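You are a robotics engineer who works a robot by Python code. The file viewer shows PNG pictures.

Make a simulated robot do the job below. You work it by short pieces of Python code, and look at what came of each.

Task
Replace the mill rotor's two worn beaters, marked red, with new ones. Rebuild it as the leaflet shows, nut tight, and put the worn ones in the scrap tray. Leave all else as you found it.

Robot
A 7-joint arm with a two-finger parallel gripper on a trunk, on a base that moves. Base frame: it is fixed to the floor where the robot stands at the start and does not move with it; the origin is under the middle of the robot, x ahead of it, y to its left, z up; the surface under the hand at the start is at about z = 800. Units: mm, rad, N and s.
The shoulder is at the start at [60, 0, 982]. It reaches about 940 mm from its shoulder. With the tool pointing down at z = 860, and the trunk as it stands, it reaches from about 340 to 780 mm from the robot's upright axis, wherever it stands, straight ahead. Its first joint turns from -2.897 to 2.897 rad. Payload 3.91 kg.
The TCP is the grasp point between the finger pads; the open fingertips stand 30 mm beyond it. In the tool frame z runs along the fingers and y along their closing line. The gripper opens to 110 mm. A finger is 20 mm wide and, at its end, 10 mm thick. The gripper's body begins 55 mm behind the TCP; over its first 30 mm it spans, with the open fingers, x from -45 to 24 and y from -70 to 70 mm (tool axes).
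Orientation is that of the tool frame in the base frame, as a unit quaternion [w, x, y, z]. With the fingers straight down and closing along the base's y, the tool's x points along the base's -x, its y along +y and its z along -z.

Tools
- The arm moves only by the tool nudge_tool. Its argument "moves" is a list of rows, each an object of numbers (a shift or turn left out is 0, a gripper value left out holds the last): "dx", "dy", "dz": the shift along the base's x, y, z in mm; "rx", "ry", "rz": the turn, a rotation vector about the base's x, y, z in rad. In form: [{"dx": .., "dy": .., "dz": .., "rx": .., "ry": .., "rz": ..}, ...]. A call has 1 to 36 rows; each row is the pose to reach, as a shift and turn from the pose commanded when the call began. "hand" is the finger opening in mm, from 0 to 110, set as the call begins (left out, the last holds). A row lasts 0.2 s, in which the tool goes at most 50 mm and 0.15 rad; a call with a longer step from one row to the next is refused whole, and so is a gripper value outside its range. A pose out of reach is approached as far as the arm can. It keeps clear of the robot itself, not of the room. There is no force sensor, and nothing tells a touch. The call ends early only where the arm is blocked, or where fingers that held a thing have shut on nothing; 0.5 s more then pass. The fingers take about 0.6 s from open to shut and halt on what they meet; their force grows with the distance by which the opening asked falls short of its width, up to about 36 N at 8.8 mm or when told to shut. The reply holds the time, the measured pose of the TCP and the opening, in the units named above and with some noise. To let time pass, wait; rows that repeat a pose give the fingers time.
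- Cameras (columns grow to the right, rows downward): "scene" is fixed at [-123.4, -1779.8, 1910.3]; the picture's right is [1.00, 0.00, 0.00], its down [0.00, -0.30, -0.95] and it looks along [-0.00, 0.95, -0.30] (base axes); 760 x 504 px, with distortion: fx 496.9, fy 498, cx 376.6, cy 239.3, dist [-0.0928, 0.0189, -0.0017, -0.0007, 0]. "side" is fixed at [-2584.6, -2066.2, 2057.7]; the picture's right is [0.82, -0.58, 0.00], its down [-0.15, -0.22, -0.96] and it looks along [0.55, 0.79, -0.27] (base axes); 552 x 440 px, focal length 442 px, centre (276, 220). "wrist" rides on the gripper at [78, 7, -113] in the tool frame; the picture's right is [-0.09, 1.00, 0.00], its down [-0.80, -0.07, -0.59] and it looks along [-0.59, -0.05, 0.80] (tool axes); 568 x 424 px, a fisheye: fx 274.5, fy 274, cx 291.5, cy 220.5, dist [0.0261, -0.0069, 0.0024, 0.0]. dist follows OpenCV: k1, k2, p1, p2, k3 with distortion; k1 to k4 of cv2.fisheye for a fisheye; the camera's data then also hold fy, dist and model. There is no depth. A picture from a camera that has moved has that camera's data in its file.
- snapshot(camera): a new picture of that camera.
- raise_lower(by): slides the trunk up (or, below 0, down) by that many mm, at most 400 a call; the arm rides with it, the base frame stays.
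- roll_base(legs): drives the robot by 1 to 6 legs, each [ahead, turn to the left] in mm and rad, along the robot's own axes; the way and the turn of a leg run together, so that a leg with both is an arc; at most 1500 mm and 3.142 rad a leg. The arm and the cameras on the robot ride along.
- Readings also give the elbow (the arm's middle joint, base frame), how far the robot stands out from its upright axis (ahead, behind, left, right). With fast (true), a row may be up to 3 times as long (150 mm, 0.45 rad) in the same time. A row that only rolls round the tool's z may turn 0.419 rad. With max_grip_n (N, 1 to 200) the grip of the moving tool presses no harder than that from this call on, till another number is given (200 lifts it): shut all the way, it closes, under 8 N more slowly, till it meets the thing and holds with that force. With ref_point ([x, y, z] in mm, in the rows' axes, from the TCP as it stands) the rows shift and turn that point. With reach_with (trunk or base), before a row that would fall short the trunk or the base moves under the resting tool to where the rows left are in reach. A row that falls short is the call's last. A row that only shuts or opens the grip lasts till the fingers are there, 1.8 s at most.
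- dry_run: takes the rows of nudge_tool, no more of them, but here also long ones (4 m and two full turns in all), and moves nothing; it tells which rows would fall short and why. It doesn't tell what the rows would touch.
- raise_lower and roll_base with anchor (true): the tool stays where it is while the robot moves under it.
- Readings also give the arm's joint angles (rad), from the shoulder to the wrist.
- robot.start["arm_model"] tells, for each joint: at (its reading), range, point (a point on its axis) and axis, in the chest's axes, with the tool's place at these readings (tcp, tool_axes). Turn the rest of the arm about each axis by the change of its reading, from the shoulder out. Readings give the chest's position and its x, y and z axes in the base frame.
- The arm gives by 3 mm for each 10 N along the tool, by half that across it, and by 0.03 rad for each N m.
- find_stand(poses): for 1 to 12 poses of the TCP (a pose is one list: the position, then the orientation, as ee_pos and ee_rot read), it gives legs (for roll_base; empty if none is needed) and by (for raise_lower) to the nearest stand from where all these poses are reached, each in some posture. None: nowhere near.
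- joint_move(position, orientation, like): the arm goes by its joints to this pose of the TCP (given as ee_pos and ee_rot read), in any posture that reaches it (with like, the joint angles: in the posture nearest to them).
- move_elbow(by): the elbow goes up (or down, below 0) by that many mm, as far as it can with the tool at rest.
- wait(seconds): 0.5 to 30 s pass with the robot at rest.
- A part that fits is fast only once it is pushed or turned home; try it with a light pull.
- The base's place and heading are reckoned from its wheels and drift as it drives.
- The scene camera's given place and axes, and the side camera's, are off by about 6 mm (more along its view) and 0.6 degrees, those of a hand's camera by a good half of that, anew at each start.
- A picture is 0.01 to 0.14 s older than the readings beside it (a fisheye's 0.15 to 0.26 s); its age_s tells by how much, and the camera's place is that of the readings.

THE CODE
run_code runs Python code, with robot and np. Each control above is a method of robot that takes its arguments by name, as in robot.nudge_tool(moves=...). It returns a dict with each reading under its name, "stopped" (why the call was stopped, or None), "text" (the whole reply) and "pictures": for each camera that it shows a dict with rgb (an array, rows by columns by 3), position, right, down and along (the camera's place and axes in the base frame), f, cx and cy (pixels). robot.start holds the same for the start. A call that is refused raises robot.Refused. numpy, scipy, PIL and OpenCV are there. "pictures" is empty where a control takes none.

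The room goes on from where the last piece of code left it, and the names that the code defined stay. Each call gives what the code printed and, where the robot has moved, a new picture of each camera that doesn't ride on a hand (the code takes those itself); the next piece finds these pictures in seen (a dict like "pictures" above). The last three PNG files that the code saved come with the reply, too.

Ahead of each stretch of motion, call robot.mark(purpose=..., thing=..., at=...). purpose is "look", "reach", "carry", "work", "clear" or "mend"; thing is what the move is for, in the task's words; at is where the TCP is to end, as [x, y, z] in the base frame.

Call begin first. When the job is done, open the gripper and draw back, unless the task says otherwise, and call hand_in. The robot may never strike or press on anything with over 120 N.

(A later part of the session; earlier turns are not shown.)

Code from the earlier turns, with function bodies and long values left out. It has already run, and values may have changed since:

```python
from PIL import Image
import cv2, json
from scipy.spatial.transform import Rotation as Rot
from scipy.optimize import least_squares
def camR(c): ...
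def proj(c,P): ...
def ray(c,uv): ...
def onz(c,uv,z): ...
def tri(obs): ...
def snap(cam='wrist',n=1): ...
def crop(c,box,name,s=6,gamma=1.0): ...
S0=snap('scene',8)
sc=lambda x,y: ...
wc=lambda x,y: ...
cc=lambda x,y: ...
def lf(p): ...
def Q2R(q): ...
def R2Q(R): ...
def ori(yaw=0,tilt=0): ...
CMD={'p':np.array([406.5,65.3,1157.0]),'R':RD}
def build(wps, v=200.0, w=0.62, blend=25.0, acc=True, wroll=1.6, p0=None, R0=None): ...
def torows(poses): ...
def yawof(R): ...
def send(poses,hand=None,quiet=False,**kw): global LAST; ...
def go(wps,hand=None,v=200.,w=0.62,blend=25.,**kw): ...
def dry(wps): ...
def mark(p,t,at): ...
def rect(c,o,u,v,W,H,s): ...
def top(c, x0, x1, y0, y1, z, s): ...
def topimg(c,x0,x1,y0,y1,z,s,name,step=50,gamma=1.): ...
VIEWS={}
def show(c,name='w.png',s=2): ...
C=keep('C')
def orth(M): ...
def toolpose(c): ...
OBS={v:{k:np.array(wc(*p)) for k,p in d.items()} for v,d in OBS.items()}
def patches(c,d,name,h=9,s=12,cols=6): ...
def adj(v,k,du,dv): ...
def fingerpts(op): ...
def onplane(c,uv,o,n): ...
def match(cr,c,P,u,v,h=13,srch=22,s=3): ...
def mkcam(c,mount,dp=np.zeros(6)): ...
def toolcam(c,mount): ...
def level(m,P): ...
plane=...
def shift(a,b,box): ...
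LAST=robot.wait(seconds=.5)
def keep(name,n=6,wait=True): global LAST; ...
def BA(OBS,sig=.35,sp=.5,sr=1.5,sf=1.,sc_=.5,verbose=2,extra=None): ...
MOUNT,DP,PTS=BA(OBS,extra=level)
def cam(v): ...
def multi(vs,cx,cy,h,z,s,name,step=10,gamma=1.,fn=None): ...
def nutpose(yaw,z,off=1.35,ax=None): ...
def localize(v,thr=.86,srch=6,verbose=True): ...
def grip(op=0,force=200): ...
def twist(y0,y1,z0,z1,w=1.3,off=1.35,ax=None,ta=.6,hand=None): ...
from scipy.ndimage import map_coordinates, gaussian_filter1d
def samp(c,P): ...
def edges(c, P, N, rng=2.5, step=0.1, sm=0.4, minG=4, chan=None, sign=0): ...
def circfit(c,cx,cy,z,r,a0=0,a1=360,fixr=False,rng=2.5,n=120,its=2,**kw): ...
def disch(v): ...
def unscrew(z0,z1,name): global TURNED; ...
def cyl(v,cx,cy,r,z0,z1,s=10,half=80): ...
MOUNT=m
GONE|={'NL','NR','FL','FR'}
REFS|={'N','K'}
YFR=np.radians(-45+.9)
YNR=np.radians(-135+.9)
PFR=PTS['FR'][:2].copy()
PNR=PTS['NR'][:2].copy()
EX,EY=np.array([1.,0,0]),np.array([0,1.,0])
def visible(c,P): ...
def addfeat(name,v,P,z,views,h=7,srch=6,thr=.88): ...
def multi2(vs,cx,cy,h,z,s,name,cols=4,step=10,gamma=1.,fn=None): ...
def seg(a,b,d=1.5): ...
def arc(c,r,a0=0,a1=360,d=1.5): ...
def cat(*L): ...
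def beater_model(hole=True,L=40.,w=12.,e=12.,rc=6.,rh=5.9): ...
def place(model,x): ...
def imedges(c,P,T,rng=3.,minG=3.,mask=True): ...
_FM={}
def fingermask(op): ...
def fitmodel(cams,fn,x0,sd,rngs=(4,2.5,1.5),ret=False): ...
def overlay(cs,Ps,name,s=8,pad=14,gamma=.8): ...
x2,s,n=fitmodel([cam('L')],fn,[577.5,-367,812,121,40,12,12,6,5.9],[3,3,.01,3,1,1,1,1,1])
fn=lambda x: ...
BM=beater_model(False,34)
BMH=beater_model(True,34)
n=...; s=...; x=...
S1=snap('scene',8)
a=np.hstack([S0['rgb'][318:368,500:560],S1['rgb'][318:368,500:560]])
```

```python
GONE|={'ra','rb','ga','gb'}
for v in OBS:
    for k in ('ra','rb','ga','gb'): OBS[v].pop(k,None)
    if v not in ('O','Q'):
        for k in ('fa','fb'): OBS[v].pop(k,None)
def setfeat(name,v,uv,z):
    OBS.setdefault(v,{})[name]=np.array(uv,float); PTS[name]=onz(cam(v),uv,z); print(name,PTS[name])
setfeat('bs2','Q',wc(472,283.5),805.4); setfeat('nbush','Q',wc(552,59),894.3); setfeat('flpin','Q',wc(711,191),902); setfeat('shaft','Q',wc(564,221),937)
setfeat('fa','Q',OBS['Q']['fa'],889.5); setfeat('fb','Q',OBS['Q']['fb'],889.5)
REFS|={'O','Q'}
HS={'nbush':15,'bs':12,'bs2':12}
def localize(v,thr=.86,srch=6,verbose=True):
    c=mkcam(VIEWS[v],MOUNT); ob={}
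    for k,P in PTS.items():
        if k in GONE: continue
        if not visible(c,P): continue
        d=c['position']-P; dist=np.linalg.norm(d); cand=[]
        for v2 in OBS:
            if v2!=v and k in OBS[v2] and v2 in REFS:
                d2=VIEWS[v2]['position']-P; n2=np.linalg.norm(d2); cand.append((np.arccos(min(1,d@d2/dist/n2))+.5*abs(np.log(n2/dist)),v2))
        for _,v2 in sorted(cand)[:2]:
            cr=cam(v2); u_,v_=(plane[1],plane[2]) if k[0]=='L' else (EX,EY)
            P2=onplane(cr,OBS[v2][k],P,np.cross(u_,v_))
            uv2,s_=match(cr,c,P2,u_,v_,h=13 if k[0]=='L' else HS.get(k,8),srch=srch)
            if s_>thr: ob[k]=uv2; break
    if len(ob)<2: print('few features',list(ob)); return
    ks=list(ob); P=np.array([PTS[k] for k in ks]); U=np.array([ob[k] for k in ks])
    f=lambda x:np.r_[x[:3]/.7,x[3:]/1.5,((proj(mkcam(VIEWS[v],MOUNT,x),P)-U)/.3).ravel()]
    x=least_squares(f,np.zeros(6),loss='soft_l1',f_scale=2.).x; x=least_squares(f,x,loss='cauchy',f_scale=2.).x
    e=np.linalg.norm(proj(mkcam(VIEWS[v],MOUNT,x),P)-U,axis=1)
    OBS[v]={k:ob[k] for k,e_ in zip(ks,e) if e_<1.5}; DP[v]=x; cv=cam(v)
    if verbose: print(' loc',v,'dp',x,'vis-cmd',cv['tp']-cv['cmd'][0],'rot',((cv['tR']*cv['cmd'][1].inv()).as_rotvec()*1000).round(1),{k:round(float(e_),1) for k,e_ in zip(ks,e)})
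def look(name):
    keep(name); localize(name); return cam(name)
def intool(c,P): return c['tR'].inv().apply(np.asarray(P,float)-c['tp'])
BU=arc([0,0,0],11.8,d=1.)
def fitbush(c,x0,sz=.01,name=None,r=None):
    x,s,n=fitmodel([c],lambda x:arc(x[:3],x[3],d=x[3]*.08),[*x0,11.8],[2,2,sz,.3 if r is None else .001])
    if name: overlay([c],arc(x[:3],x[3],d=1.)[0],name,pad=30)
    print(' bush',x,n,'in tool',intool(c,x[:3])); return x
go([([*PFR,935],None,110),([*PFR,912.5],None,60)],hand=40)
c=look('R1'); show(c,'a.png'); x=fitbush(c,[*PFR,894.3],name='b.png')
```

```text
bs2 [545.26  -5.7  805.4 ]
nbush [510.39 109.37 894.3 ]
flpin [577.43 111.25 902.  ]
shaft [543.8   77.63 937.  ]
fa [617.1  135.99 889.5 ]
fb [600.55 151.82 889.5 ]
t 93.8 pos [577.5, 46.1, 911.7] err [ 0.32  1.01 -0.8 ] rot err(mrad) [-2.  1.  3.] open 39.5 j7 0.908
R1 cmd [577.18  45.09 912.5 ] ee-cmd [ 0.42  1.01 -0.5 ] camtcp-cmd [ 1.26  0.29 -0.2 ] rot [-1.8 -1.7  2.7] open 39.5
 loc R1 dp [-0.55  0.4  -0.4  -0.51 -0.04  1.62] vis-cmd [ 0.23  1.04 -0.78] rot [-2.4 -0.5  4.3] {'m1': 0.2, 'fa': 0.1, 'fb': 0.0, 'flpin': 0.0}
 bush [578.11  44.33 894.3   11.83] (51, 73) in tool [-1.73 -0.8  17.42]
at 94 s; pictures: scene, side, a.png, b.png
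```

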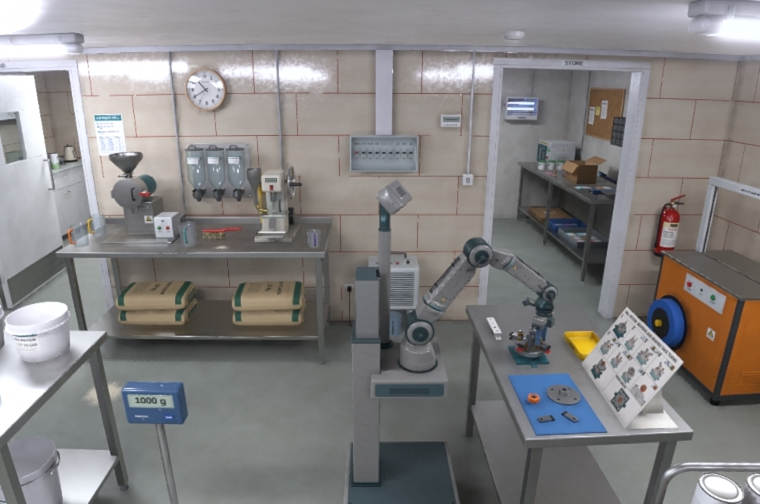

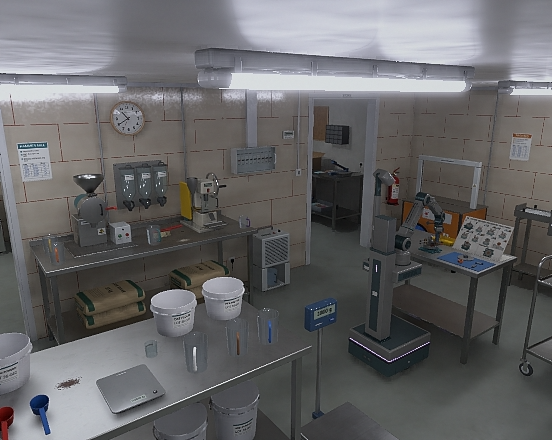

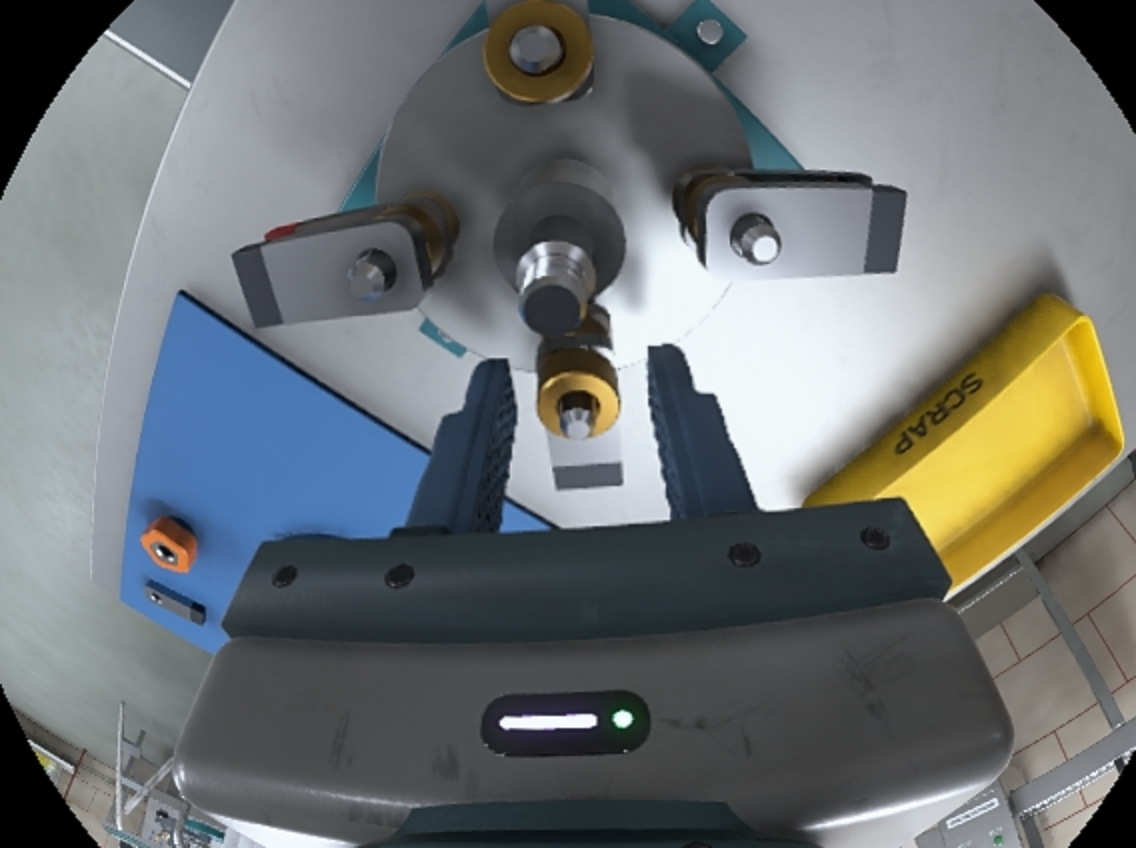

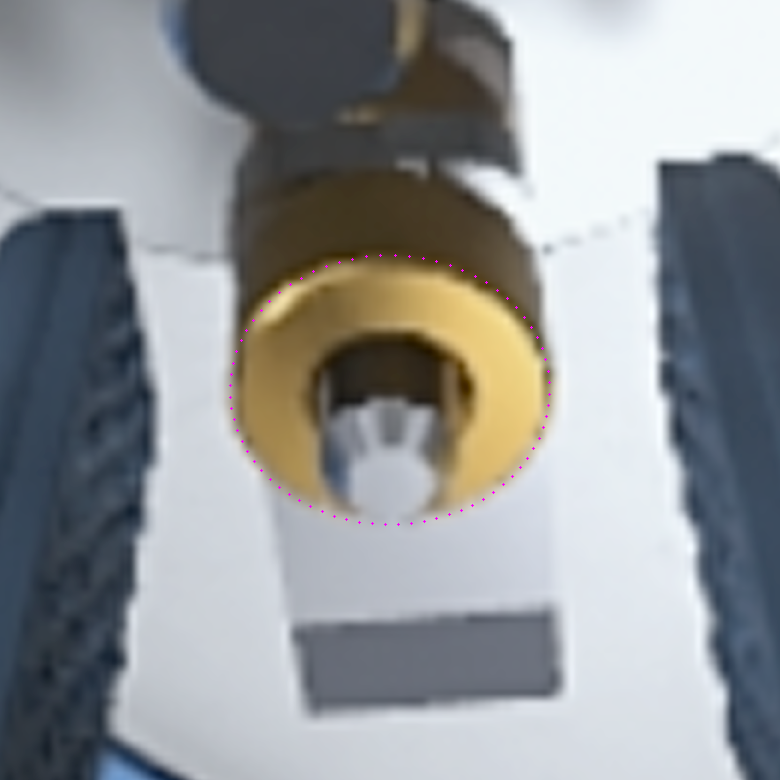

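```python
def gripat(dtool=(0,0,0),op=0,R=None):
    p=CMD['p']+CMD['R'].apply(np.array(dtool,float))
    return send([(p,CMD['R'] if R is None else R)],hand=op)
gripat((-1.3,-.8,-.4))
print(LAST['opening'])
c=look('R2'); x=fitbush(c,[578,44.3,894.3],name='b.png')
SLOT={'FR4':np.array([636,-113.]),'FR3':np.array([577,-113.]),'FR2':np.array([517,-113.]),'NR4':np.array([474,-178.]),'NR3':np.array([458,-113.])}
assert 22<LAST['opening']<25.5
mark('carry','top bush of the far right pin',[*SLOT['FR4'],836])
go([(CMD['p']+[0,0,30],None)],v=45)
c=look('R3'); show(c,'a.png'); x=fitbush(c,[578,44.3,924.3],name='c.png')
```

```text
t 94.9 pos [578.6, 44.8, 910.9] err [ 1.05  1.19 -2.  ] rot err(mrad) [-4. -0.  3.] open 23.5 j7 0.904
23.5
R2 cmd [577.55  43.61 912.9 ] ee-cmd [ 1.05  1.19 -2.  ] camtcp-cmd [ 1.52  0.4  -0.95] rot [-2.2 -2.3  4. ] open 23.5
 loc R2 dp [-0.95  1.08  0.23 -0.35  0.34  1.03] vis-cmd [ 0.27  1.79 -1.24] rot [-3.7 -1.   4.4] {'m1': 0.1, 'fa': 0.1, 'fb': 0.1, 'flpin': 0.0}
 bush [578.36  44.2  894.3   11.59] (35, 48) in tool [-1.16 -0.46 17.36]
t 96.8 pos [577.4, 43.6, 943.9] err [-0.15 -0.01  1.  ] rot err(mrad) [-2.  1.  3.] open 23.5 j7 0.895
R3 cmd [577.55  43.61 942.9 ] ee-cmd [-0.15 -0.01  0.7 ] camtcp-cmd [ 0.6  -0.84  0.46] rot [-1.8 -1.   2.5] open 23.5
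 loc R3 dp [-0.43 -0.09 -0.99  0.76  0.46  2.11] vis-cmd [-0.25 -0.51 -0.44] rot [-1.1  0.3  4.7] {'bs': 0.7, 'm1': 0.2, 'fa': 0.1, 'fb': 0.0, 'bs2': 0.6, 'flpin': 0.1}
 bush [578.17  41.64 924.3   11.57] (35, 49) in tool [-1.63 -0.44 18.17]
at 97 s; pictures: scene, side, b.png, a.png, c.png
```

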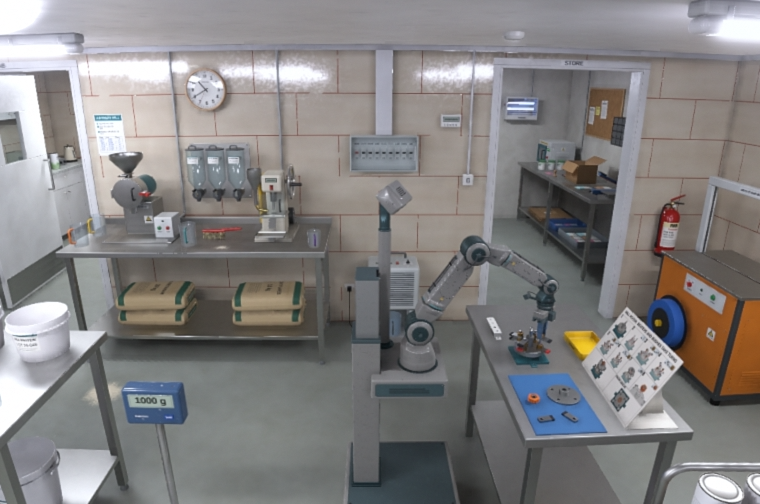

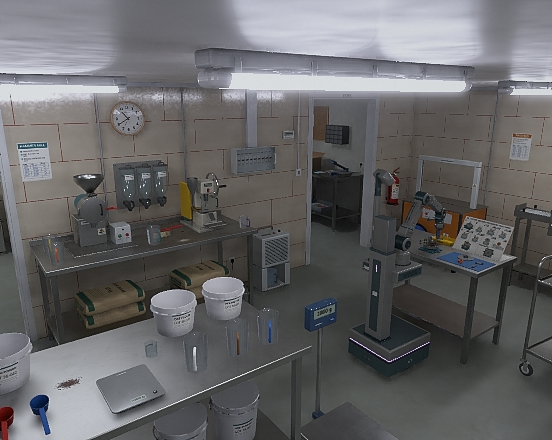

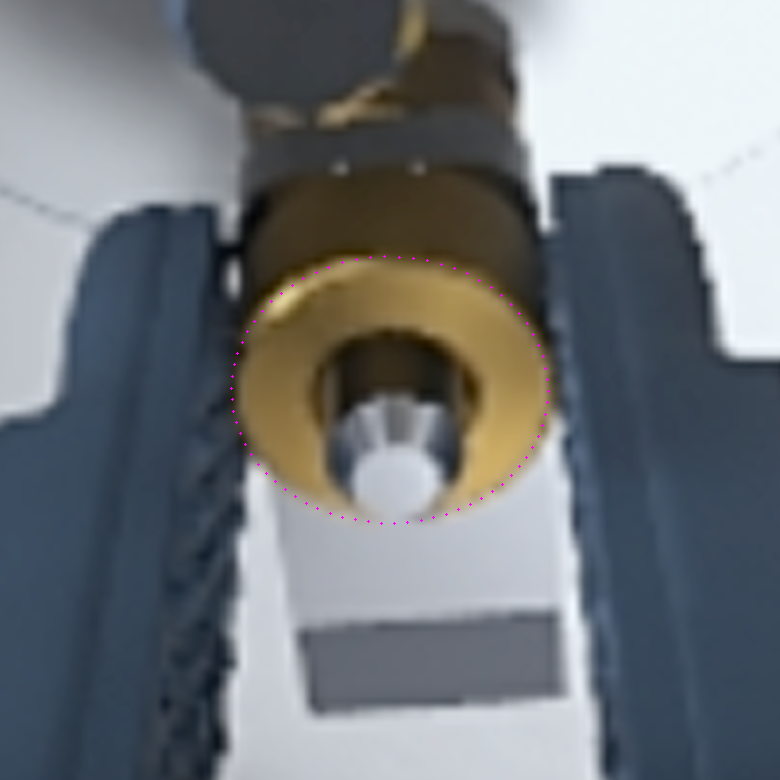

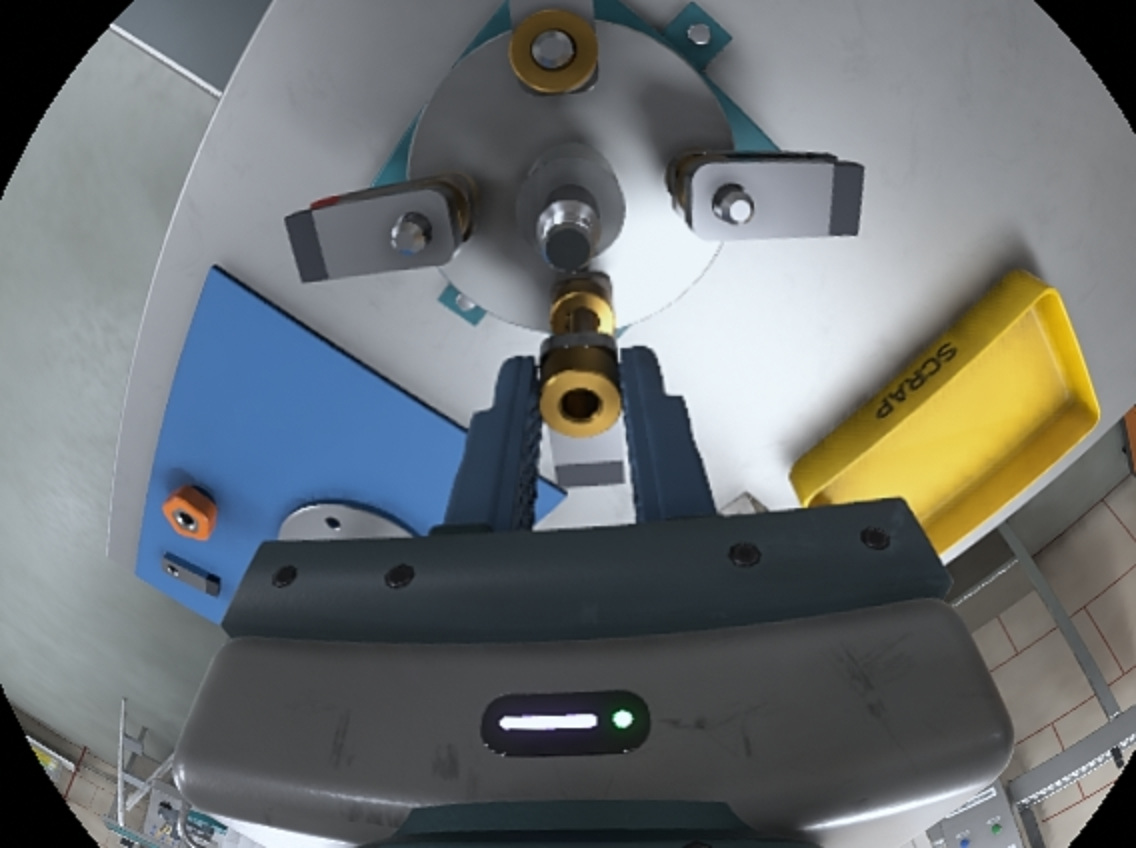

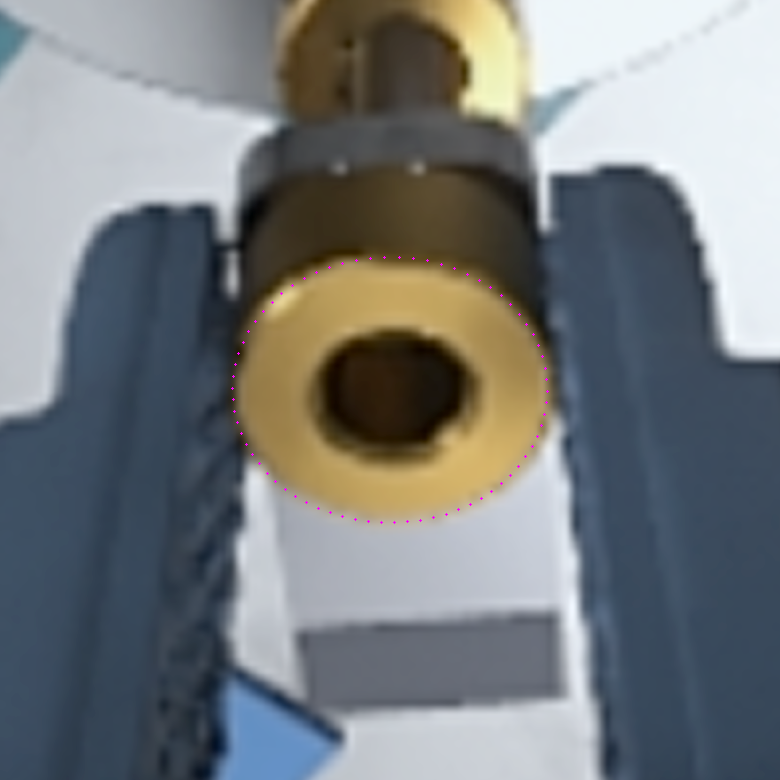

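```python
print('creep',shift(VIEWS['R2'],VIEWS['R3'],(281,226,308,240)),shift(VIEWS['R2'],VIEWS['R3'],(278,168,302,178)))
mark('mend','bush and beater of the far right pin',[577.6,45.1,912.5])
go([([577.7,45.4,942.9],None)],v=20)
c=look('R4'); x=fitbush(c,[578,44.3,c['tp'][2]-17.36],name='c.png')
```

```text
creep (array([ 0.02, -0.01], dtype=float32), 0.999928235376759) (array([1.03, 1.2 ], dtype=float32), 0.5108496068863019)
t 97.7 pos [576.9, 45.4, 940.7] err [-0.8  0.  -2.2] rot err(mrad) [-2.  1.  3.] open 23.5 j7 0.899
R4 cmd [577.7  45.4 942.9] ee-cmd [-0.6  0.  -1.7] camtcp-cmd [-0.08  0.17  0.24] rot [-2.2 -0.2  5.2] open 23.5
 loc R4 dp [ 0.07 -0.1  -0.42  0.33 -0.2   0.66] vis-cmd [-0.34 -0.04 -1.17] rot [-1.7  0.1  4.6] {'bs': 0.3, 'm1': 0.2, 'm2': 0.2, 'fa': 0.0, 'fb': 0.1, 'bs2': 0.7, 'flpin': 0.1}
 bush [577.88  44.25 924.37  11.51] (35, 49) in tool [-1.13 -0.42 17.36]
at 98 s; pictures: scene, side, c.png
```

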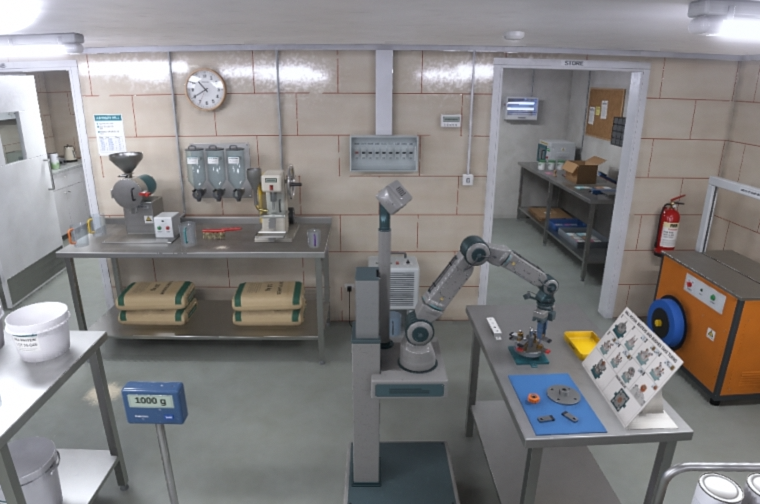

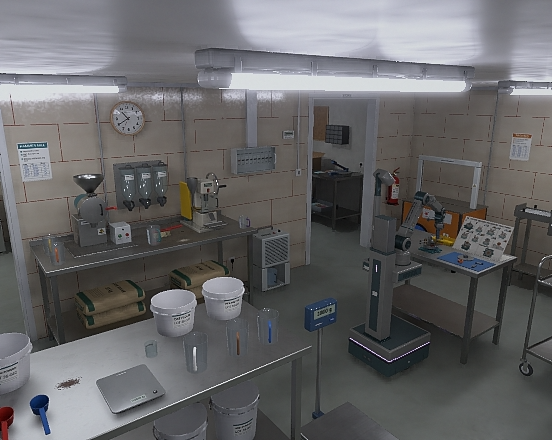

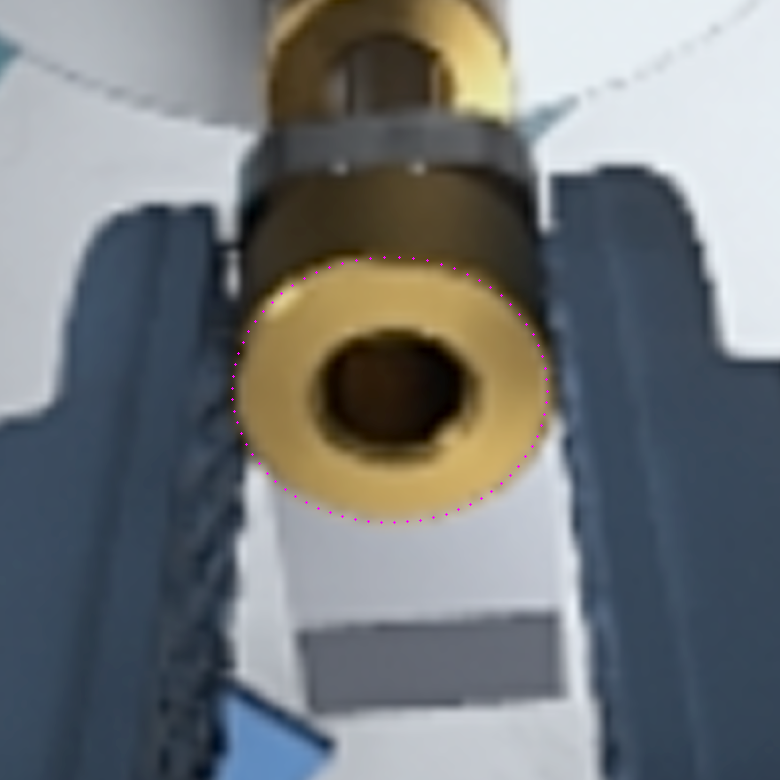

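```python
go([([577.7,45.0,933],None,25),([577.7,44.5,912.6],None,45)])
c=look('R5'); x=fitbush(c,[578,44.3,c['tp'][2]-17.36],name='a.png')
assert abs(c['tp'][2]-912)<2.2
grip(32)
go([(CMD['p']+CMD['R'].apply([-3.5,0,5.5]),None)],v=30)
grip(0)
c=look('R6'); x=fitbush(c,[578,44.3,894.3],name='b.png')
```

```text
t 99.9 pos [577.1, 45.2, 912.8] err [-0.6  0.7  0.2] rot err(mrad) [-4. -0.  3.] open 23.5 j7 0.918
R5 cmd [577.7  44.5 912.6] ee-cmd [-0.6  0.6  0.2] camtcp-cmd [-1.33 -0.29  0.35] rot [-2.3 -2.1  2.4] open 23.5
 loc R5 dp [-0.12  0.48 -0.96 -0.14 -0.24  1.5 ] vis-cmd [-1.13  0.58 -0.68] rot [-3.5 -1.5  4.1] {'m1': 0.2, 'fa': 0.1, 'fb': 0.1, 'flpin': 0.1}
 bush [577.12  43.89 894.56  11.59] (38, 49) in tool [-1.15 -0.45 17.36]
t 100.9 pos [577.1, 45.2, 912.7] err [-0.6  0.7  0.1] rot err(mrad) [-4. -0.  3.] open 31.6 j7 0.918
t 101.8 pos [579.2, 43.2, 906.8] err [-1.01  1.14 -0.3 ] rot err(mrad) [-4. -0.  3.] open 31.6 j7 0.913
t 102.4 pos [579.2, 43.1, 906.7] err [-1.01  1.04 -0.4 ] rot err(mrad) [-4. -0.  3.] open 23.4 j7 0.915
R6 cmd [580.21  42.06 907.1 ] ee-cmd [-1.01  1.04 -0.4 ] camtcp-cmd [-0.11  1.57  0.15] rot [-3.1 -3.1  4.5] open 23.4
 loc R6 dp [ 0.04 -0.5  -0.13 -0.46  0.16  0.72] vis-cmd [-0.62  0.74 -0.27] rot [-4.2 -1.6  4.3] {'m1': 0.1, 'fa': 0.1, 'fb': 0.2, 'flpin': 0.1}
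 bush [577.82  44.44 894.3   11.71] (45, 45) in tool [ 2.46 -0.02 12.52]
at 103 s; pictures: scene, side, a.png, b.png
```

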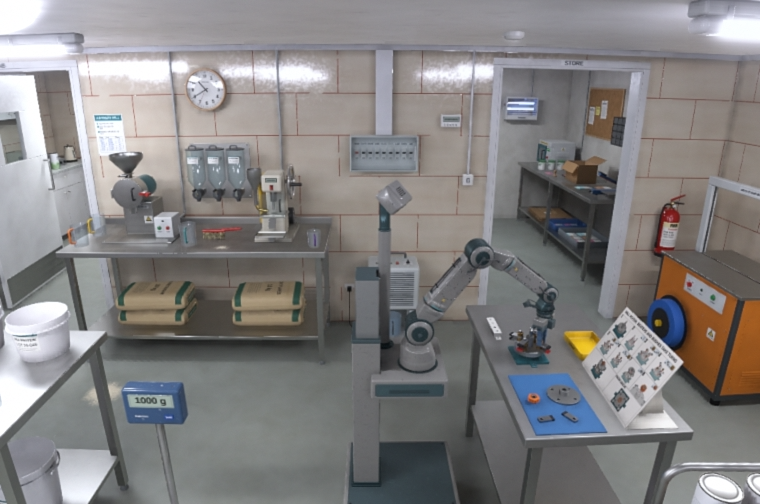

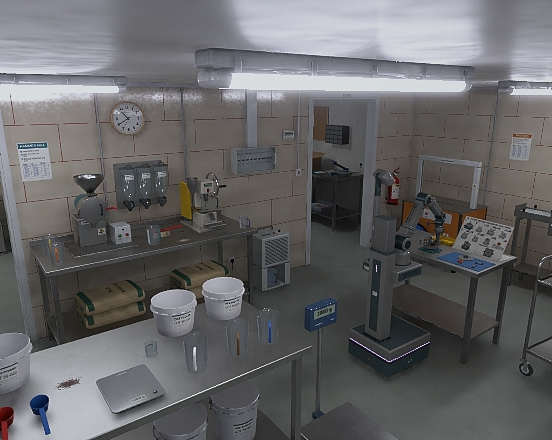

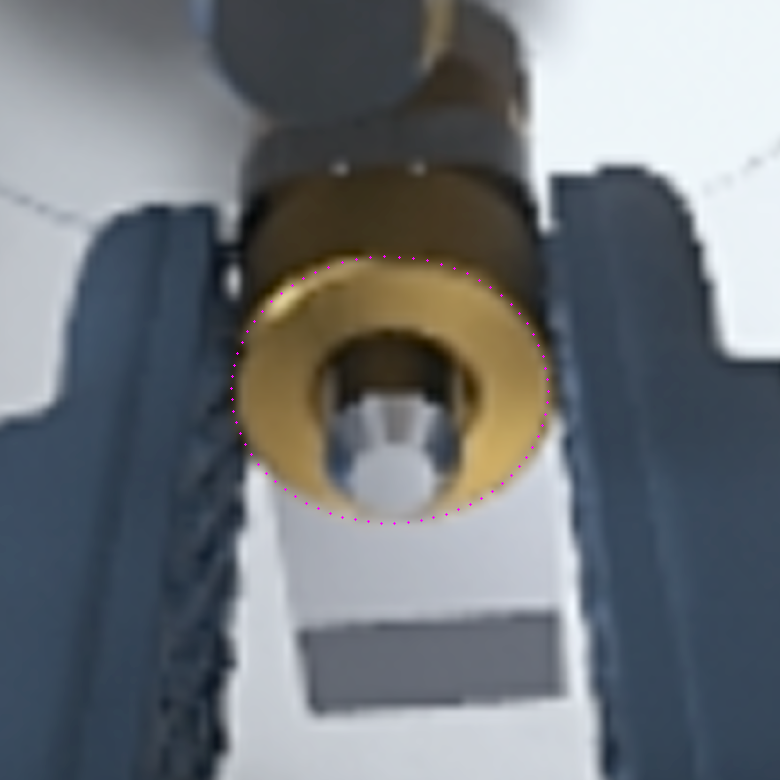

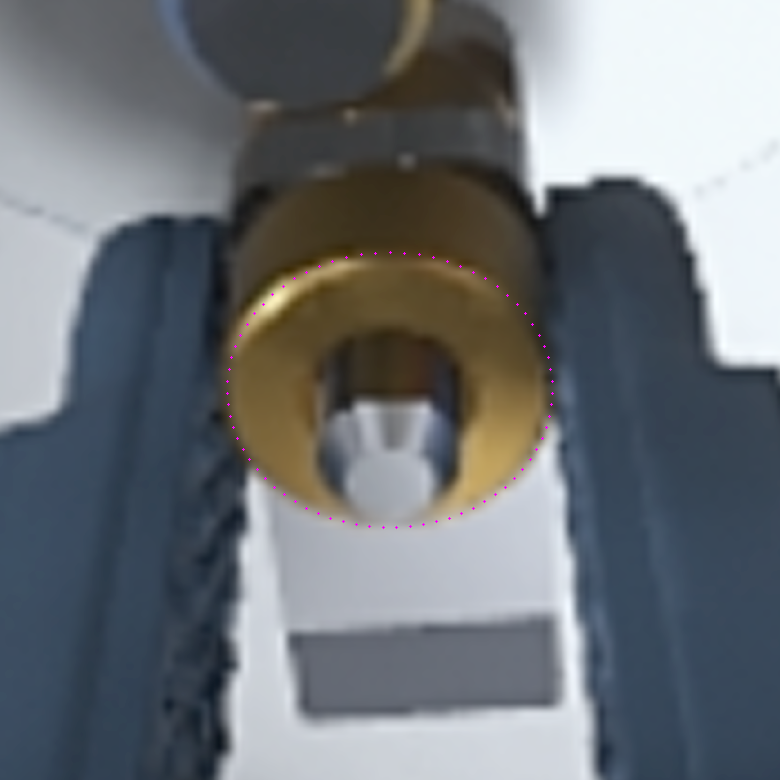

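```python
SLOT={'FR34':np.array([612,-108.]),'FR2':np.array([543,-110.]),'NR4':np.array([474,-178.]),'NR3':np.array([474,-108.])}
mark('carry','beater and bush of the far right pin',[*SLOT['FR34'],838])
p=CMD['p'].copy()
go([(p+[0,1.2,8],None,35),(p+[0,1.2,34],None,50),(p+[0,1.2,48],None,80)])
c=look('R7'); crop(c,(230,110,350,260),'a.png',6)
def setdown(xy,z,R=None,via=None):
    t=np.r_[xy,z]; p=CMD['p']
    mid=np.r_[p[:2]+(t[:2]-p[:2])*.62,p[2]] if via is None else via
    go([(mid,R),(t+[0,0,40],R),(t+[0,0,7],R,100),(t,R,28)],v=170,blend=25)
```

```text
t 104.8 pos [578.3, 44.9, 955.5] err [-1.91  1.64  0.4 ] rot err(mrad) [-4. -0.  3.] open 23.4 j7 0.904
R7 cmd [580.21  43.26 955.1 ] ee-cmd [-1.71  1.64  0.  ] camtcp-cmd [-0.7  -0.63 -0.18] rot [-2.5  0.6  3.2] open 23.4
 loc R7 dp [ 0.1   0.08  0.04  0.41 -0.08  1.35] vis-cmd [-1.12  0.6  -0.07] rot [-1.8  0.6  4.3] {'bs': 0.3, 'm1': 0.1, 'fa': 0.1, 'fb': 0.1, 'bs2': 0.2, 'flpin': 0.1}
at 105 s; pictures: scene, side, a.png
```

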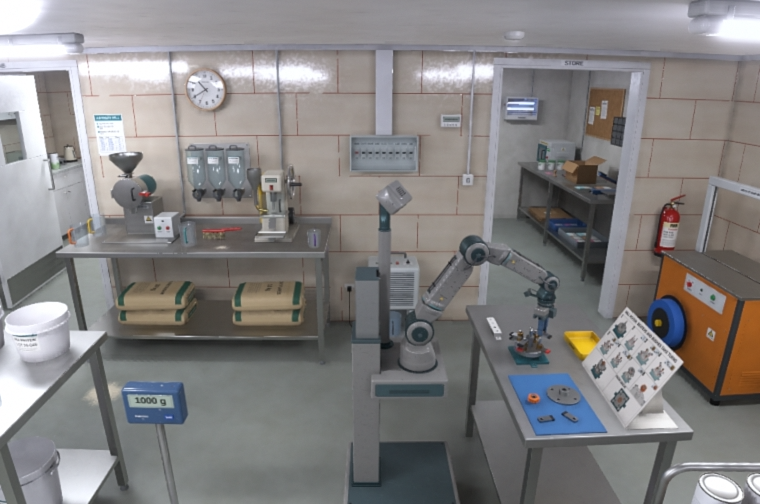

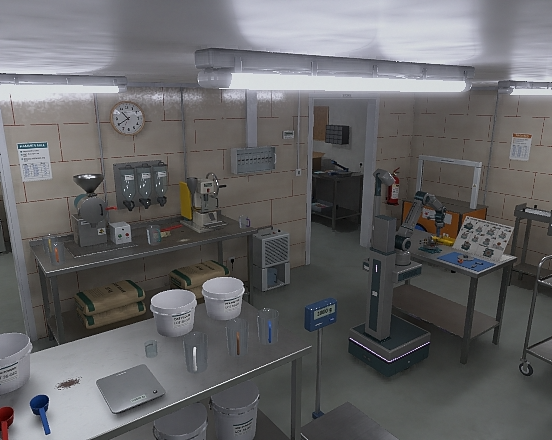

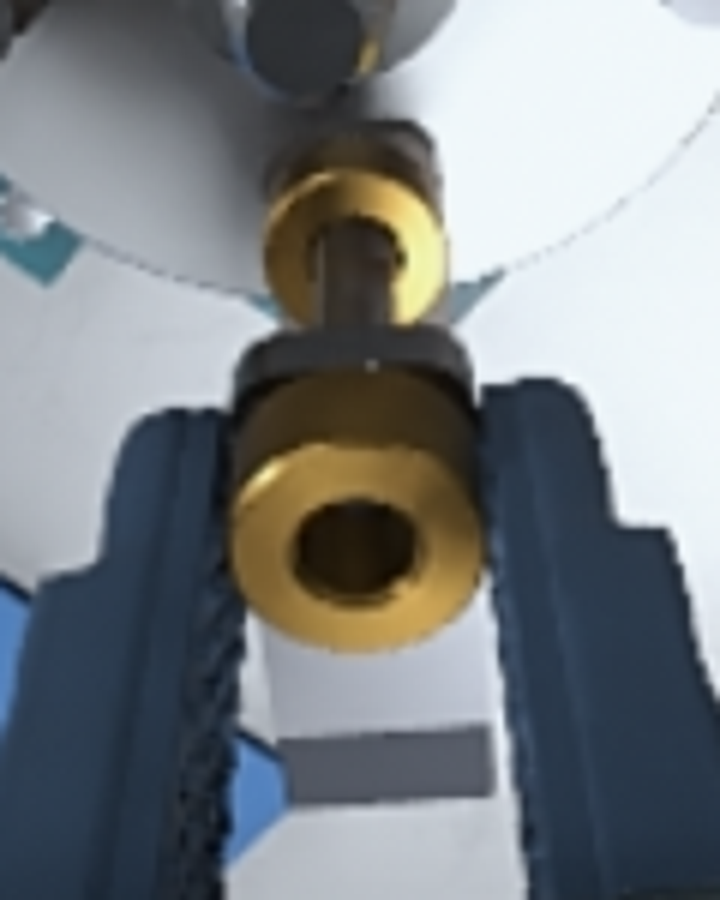

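```python
setdown(SLOT['FR34'],838.)
c=look('R8'); show(c,'a.png'); print(shift(VIEWS['R7'],VIEWS['R8'],(281,229,308,243)))
```

```text
t 107.6 pos [611.8, -106.9, 840.7] err [-0.2  1.1  2.7] rot err(mrad) [-9. -7.  3.] open 23.4 j7 0.62
R8 cmd [ 612. -108.  838.] ee-cmd [-0.2  1.   2.7] camtcp-cmd [-0.55  0.13  2.97] rot [-6.6 -7.2  4.2] open 23.4
few features ['m2']
(array([6.15, 0.19], dtype=float32), 0.9987638338389114)
at 108 s; pictures: scene, side, a.png
```

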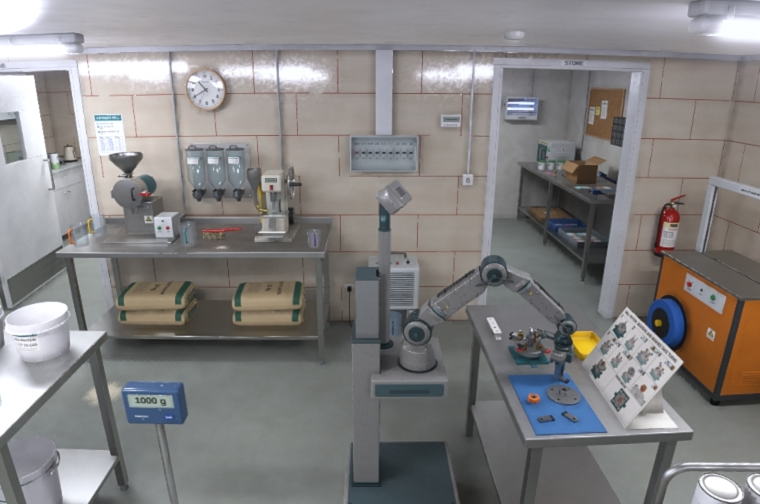

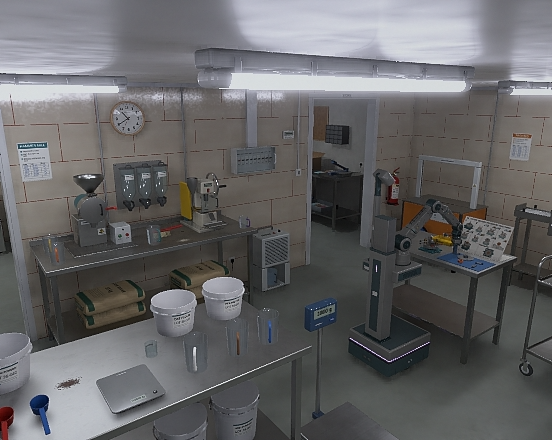

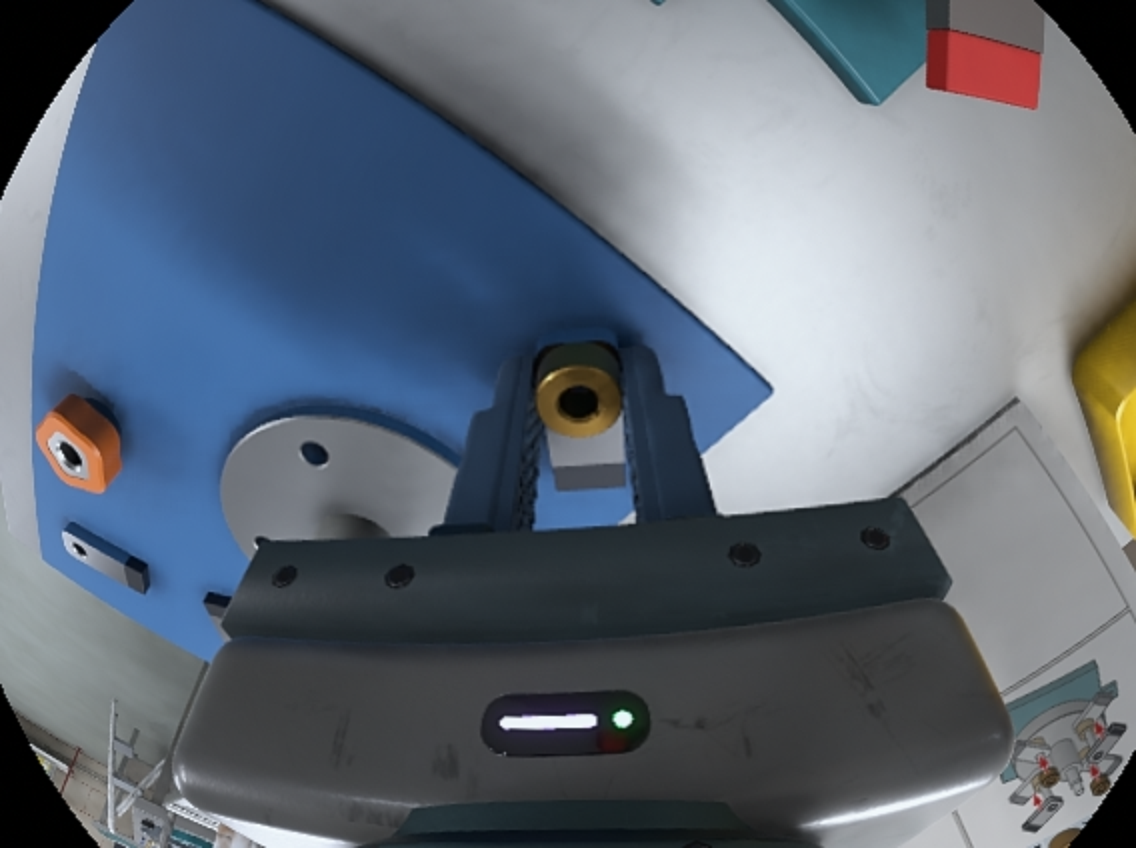

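```python
def about(pt,R,p0=None,R0=None):
    p0=CMD['p'] if p0 is None else p0; R0=CMD['R'] if R0 is None else R0
    return p0+R0.apply(pt)-R.apply(pt)
R=ori(YFR,.04); p=about([-32,0,36],R); p[2]=838.3
go([(p,R)],v=20,w=.15)
c=look('R9'); crop(c,(230,130,350,260),'a.png',6)
```

```text
t 109.0 pos [612.6, -106.1, 838.0] err [ 1.62  0.92 -0.3 ] rot err(mrad) [-4.  3.  1.] open 23.4 j7 0.641
R9 cmd [ 610.98 -107.02  838.3 ] ee-cmd [ 1.62  1.12 -0.4 ] camtcp-cmd [0.59 0.56 0.59] rot [-3.5  0.8 -2.2] open 23.4
few features ['m2']
at 110 s; pictures: scene, side, a.png
```

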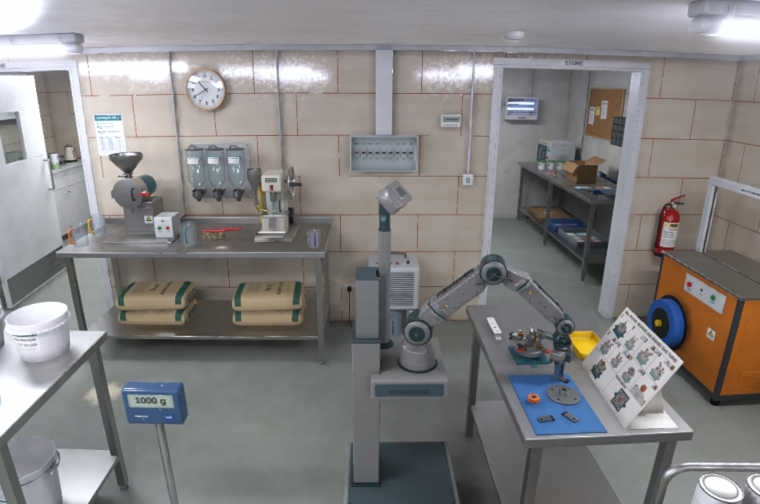

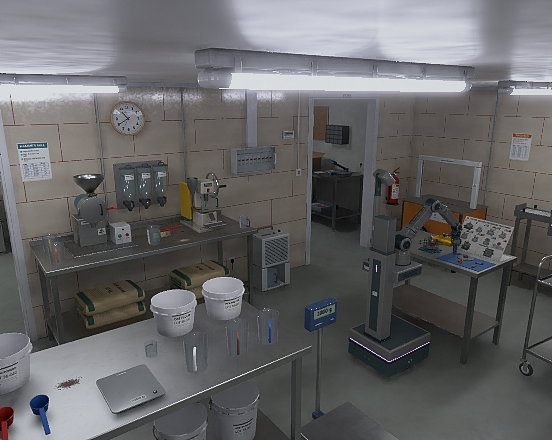

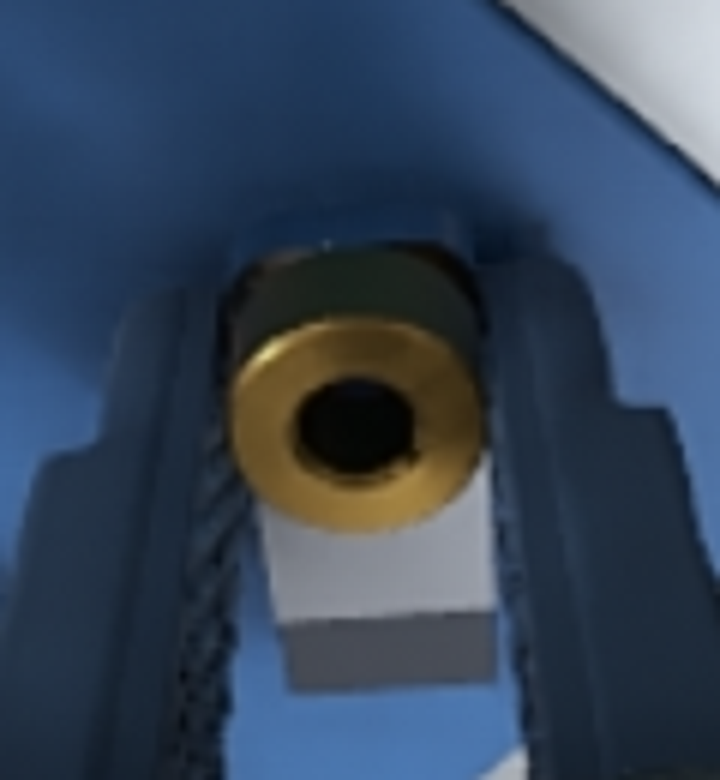

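```python
mark('clear','beater and bush of the far right pin',[*SLOT['FR34'],875])
grip(38)
c=look('R10')
Image.fromarray(np.hstack([VIEWS[v]['rgb'][140:260,240:340] for v in ('R9','R10')])).resize((1400,840),Image.BICUBIC).save('a.png')
RFR=ori(YFR); RNR=ori(YNR)
PF=np.array([577.8,44.3])
mark('reach','lower bush of the far right pin',[*PF,893.5])
p=CMD['p']
go([(p+[0,0,38],RFR,110),([598,-45,945],RFR),([*PF,950],RFR),([*PF,915],RFR,110),([*PF,893.7],RFR,60)],v=170,blend=22)
c=look('S1'); show(c,'b.png'); x=fitbush(c,[*PF,872],name='c.png')
```

```text
t 110.1 pos [611.9, -105.4, 837.5] err [ 0.92  1.62 -0.8 ] rot err(mrad) [-1. -0.  1.] open 38.7 j7 0.642
R10 cmd [ 610.98 -107.02  838.3 ] ee-cmd [ 1.02  1.32 -0.7 ] camtcp-cmd [1.24 0.76 0.34] rot [ 0.2 -2.4 -0.4] open 38.7
few features ['m2']
t 113.5 pos [578.9, 44.5, 891.6] err [ 1.1  0.2 -2.1] rot err(mrad) [0. 0. 1.] open 38.7 j7 0.913
S1 cmd [577.8  44.3 893.7] ee-cmd [ 1.1  0.1 -1.7] camtcp-cmd [ 0.94  0.08 -0.05] rot [ 2.9 -0.5 -0. ] open 38.7
 loc S1 dp [-1.05  0.14 -0.41 -0.73  1.08 -0.09] vis-cmd [-0.03  0.16 -1.24] rot [0.7 0.8 0.3] {'m1': 0.2, 'fa': 0.2, 'fb': 0.2, 'flpin': 0.2}
 bush [576.94  44.74 872.    11.71] (44, 51) in tool [ 0.77 -0.38 20.46]
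at 114 s; pictures: scene, side, a.png, b.png, c.png
```

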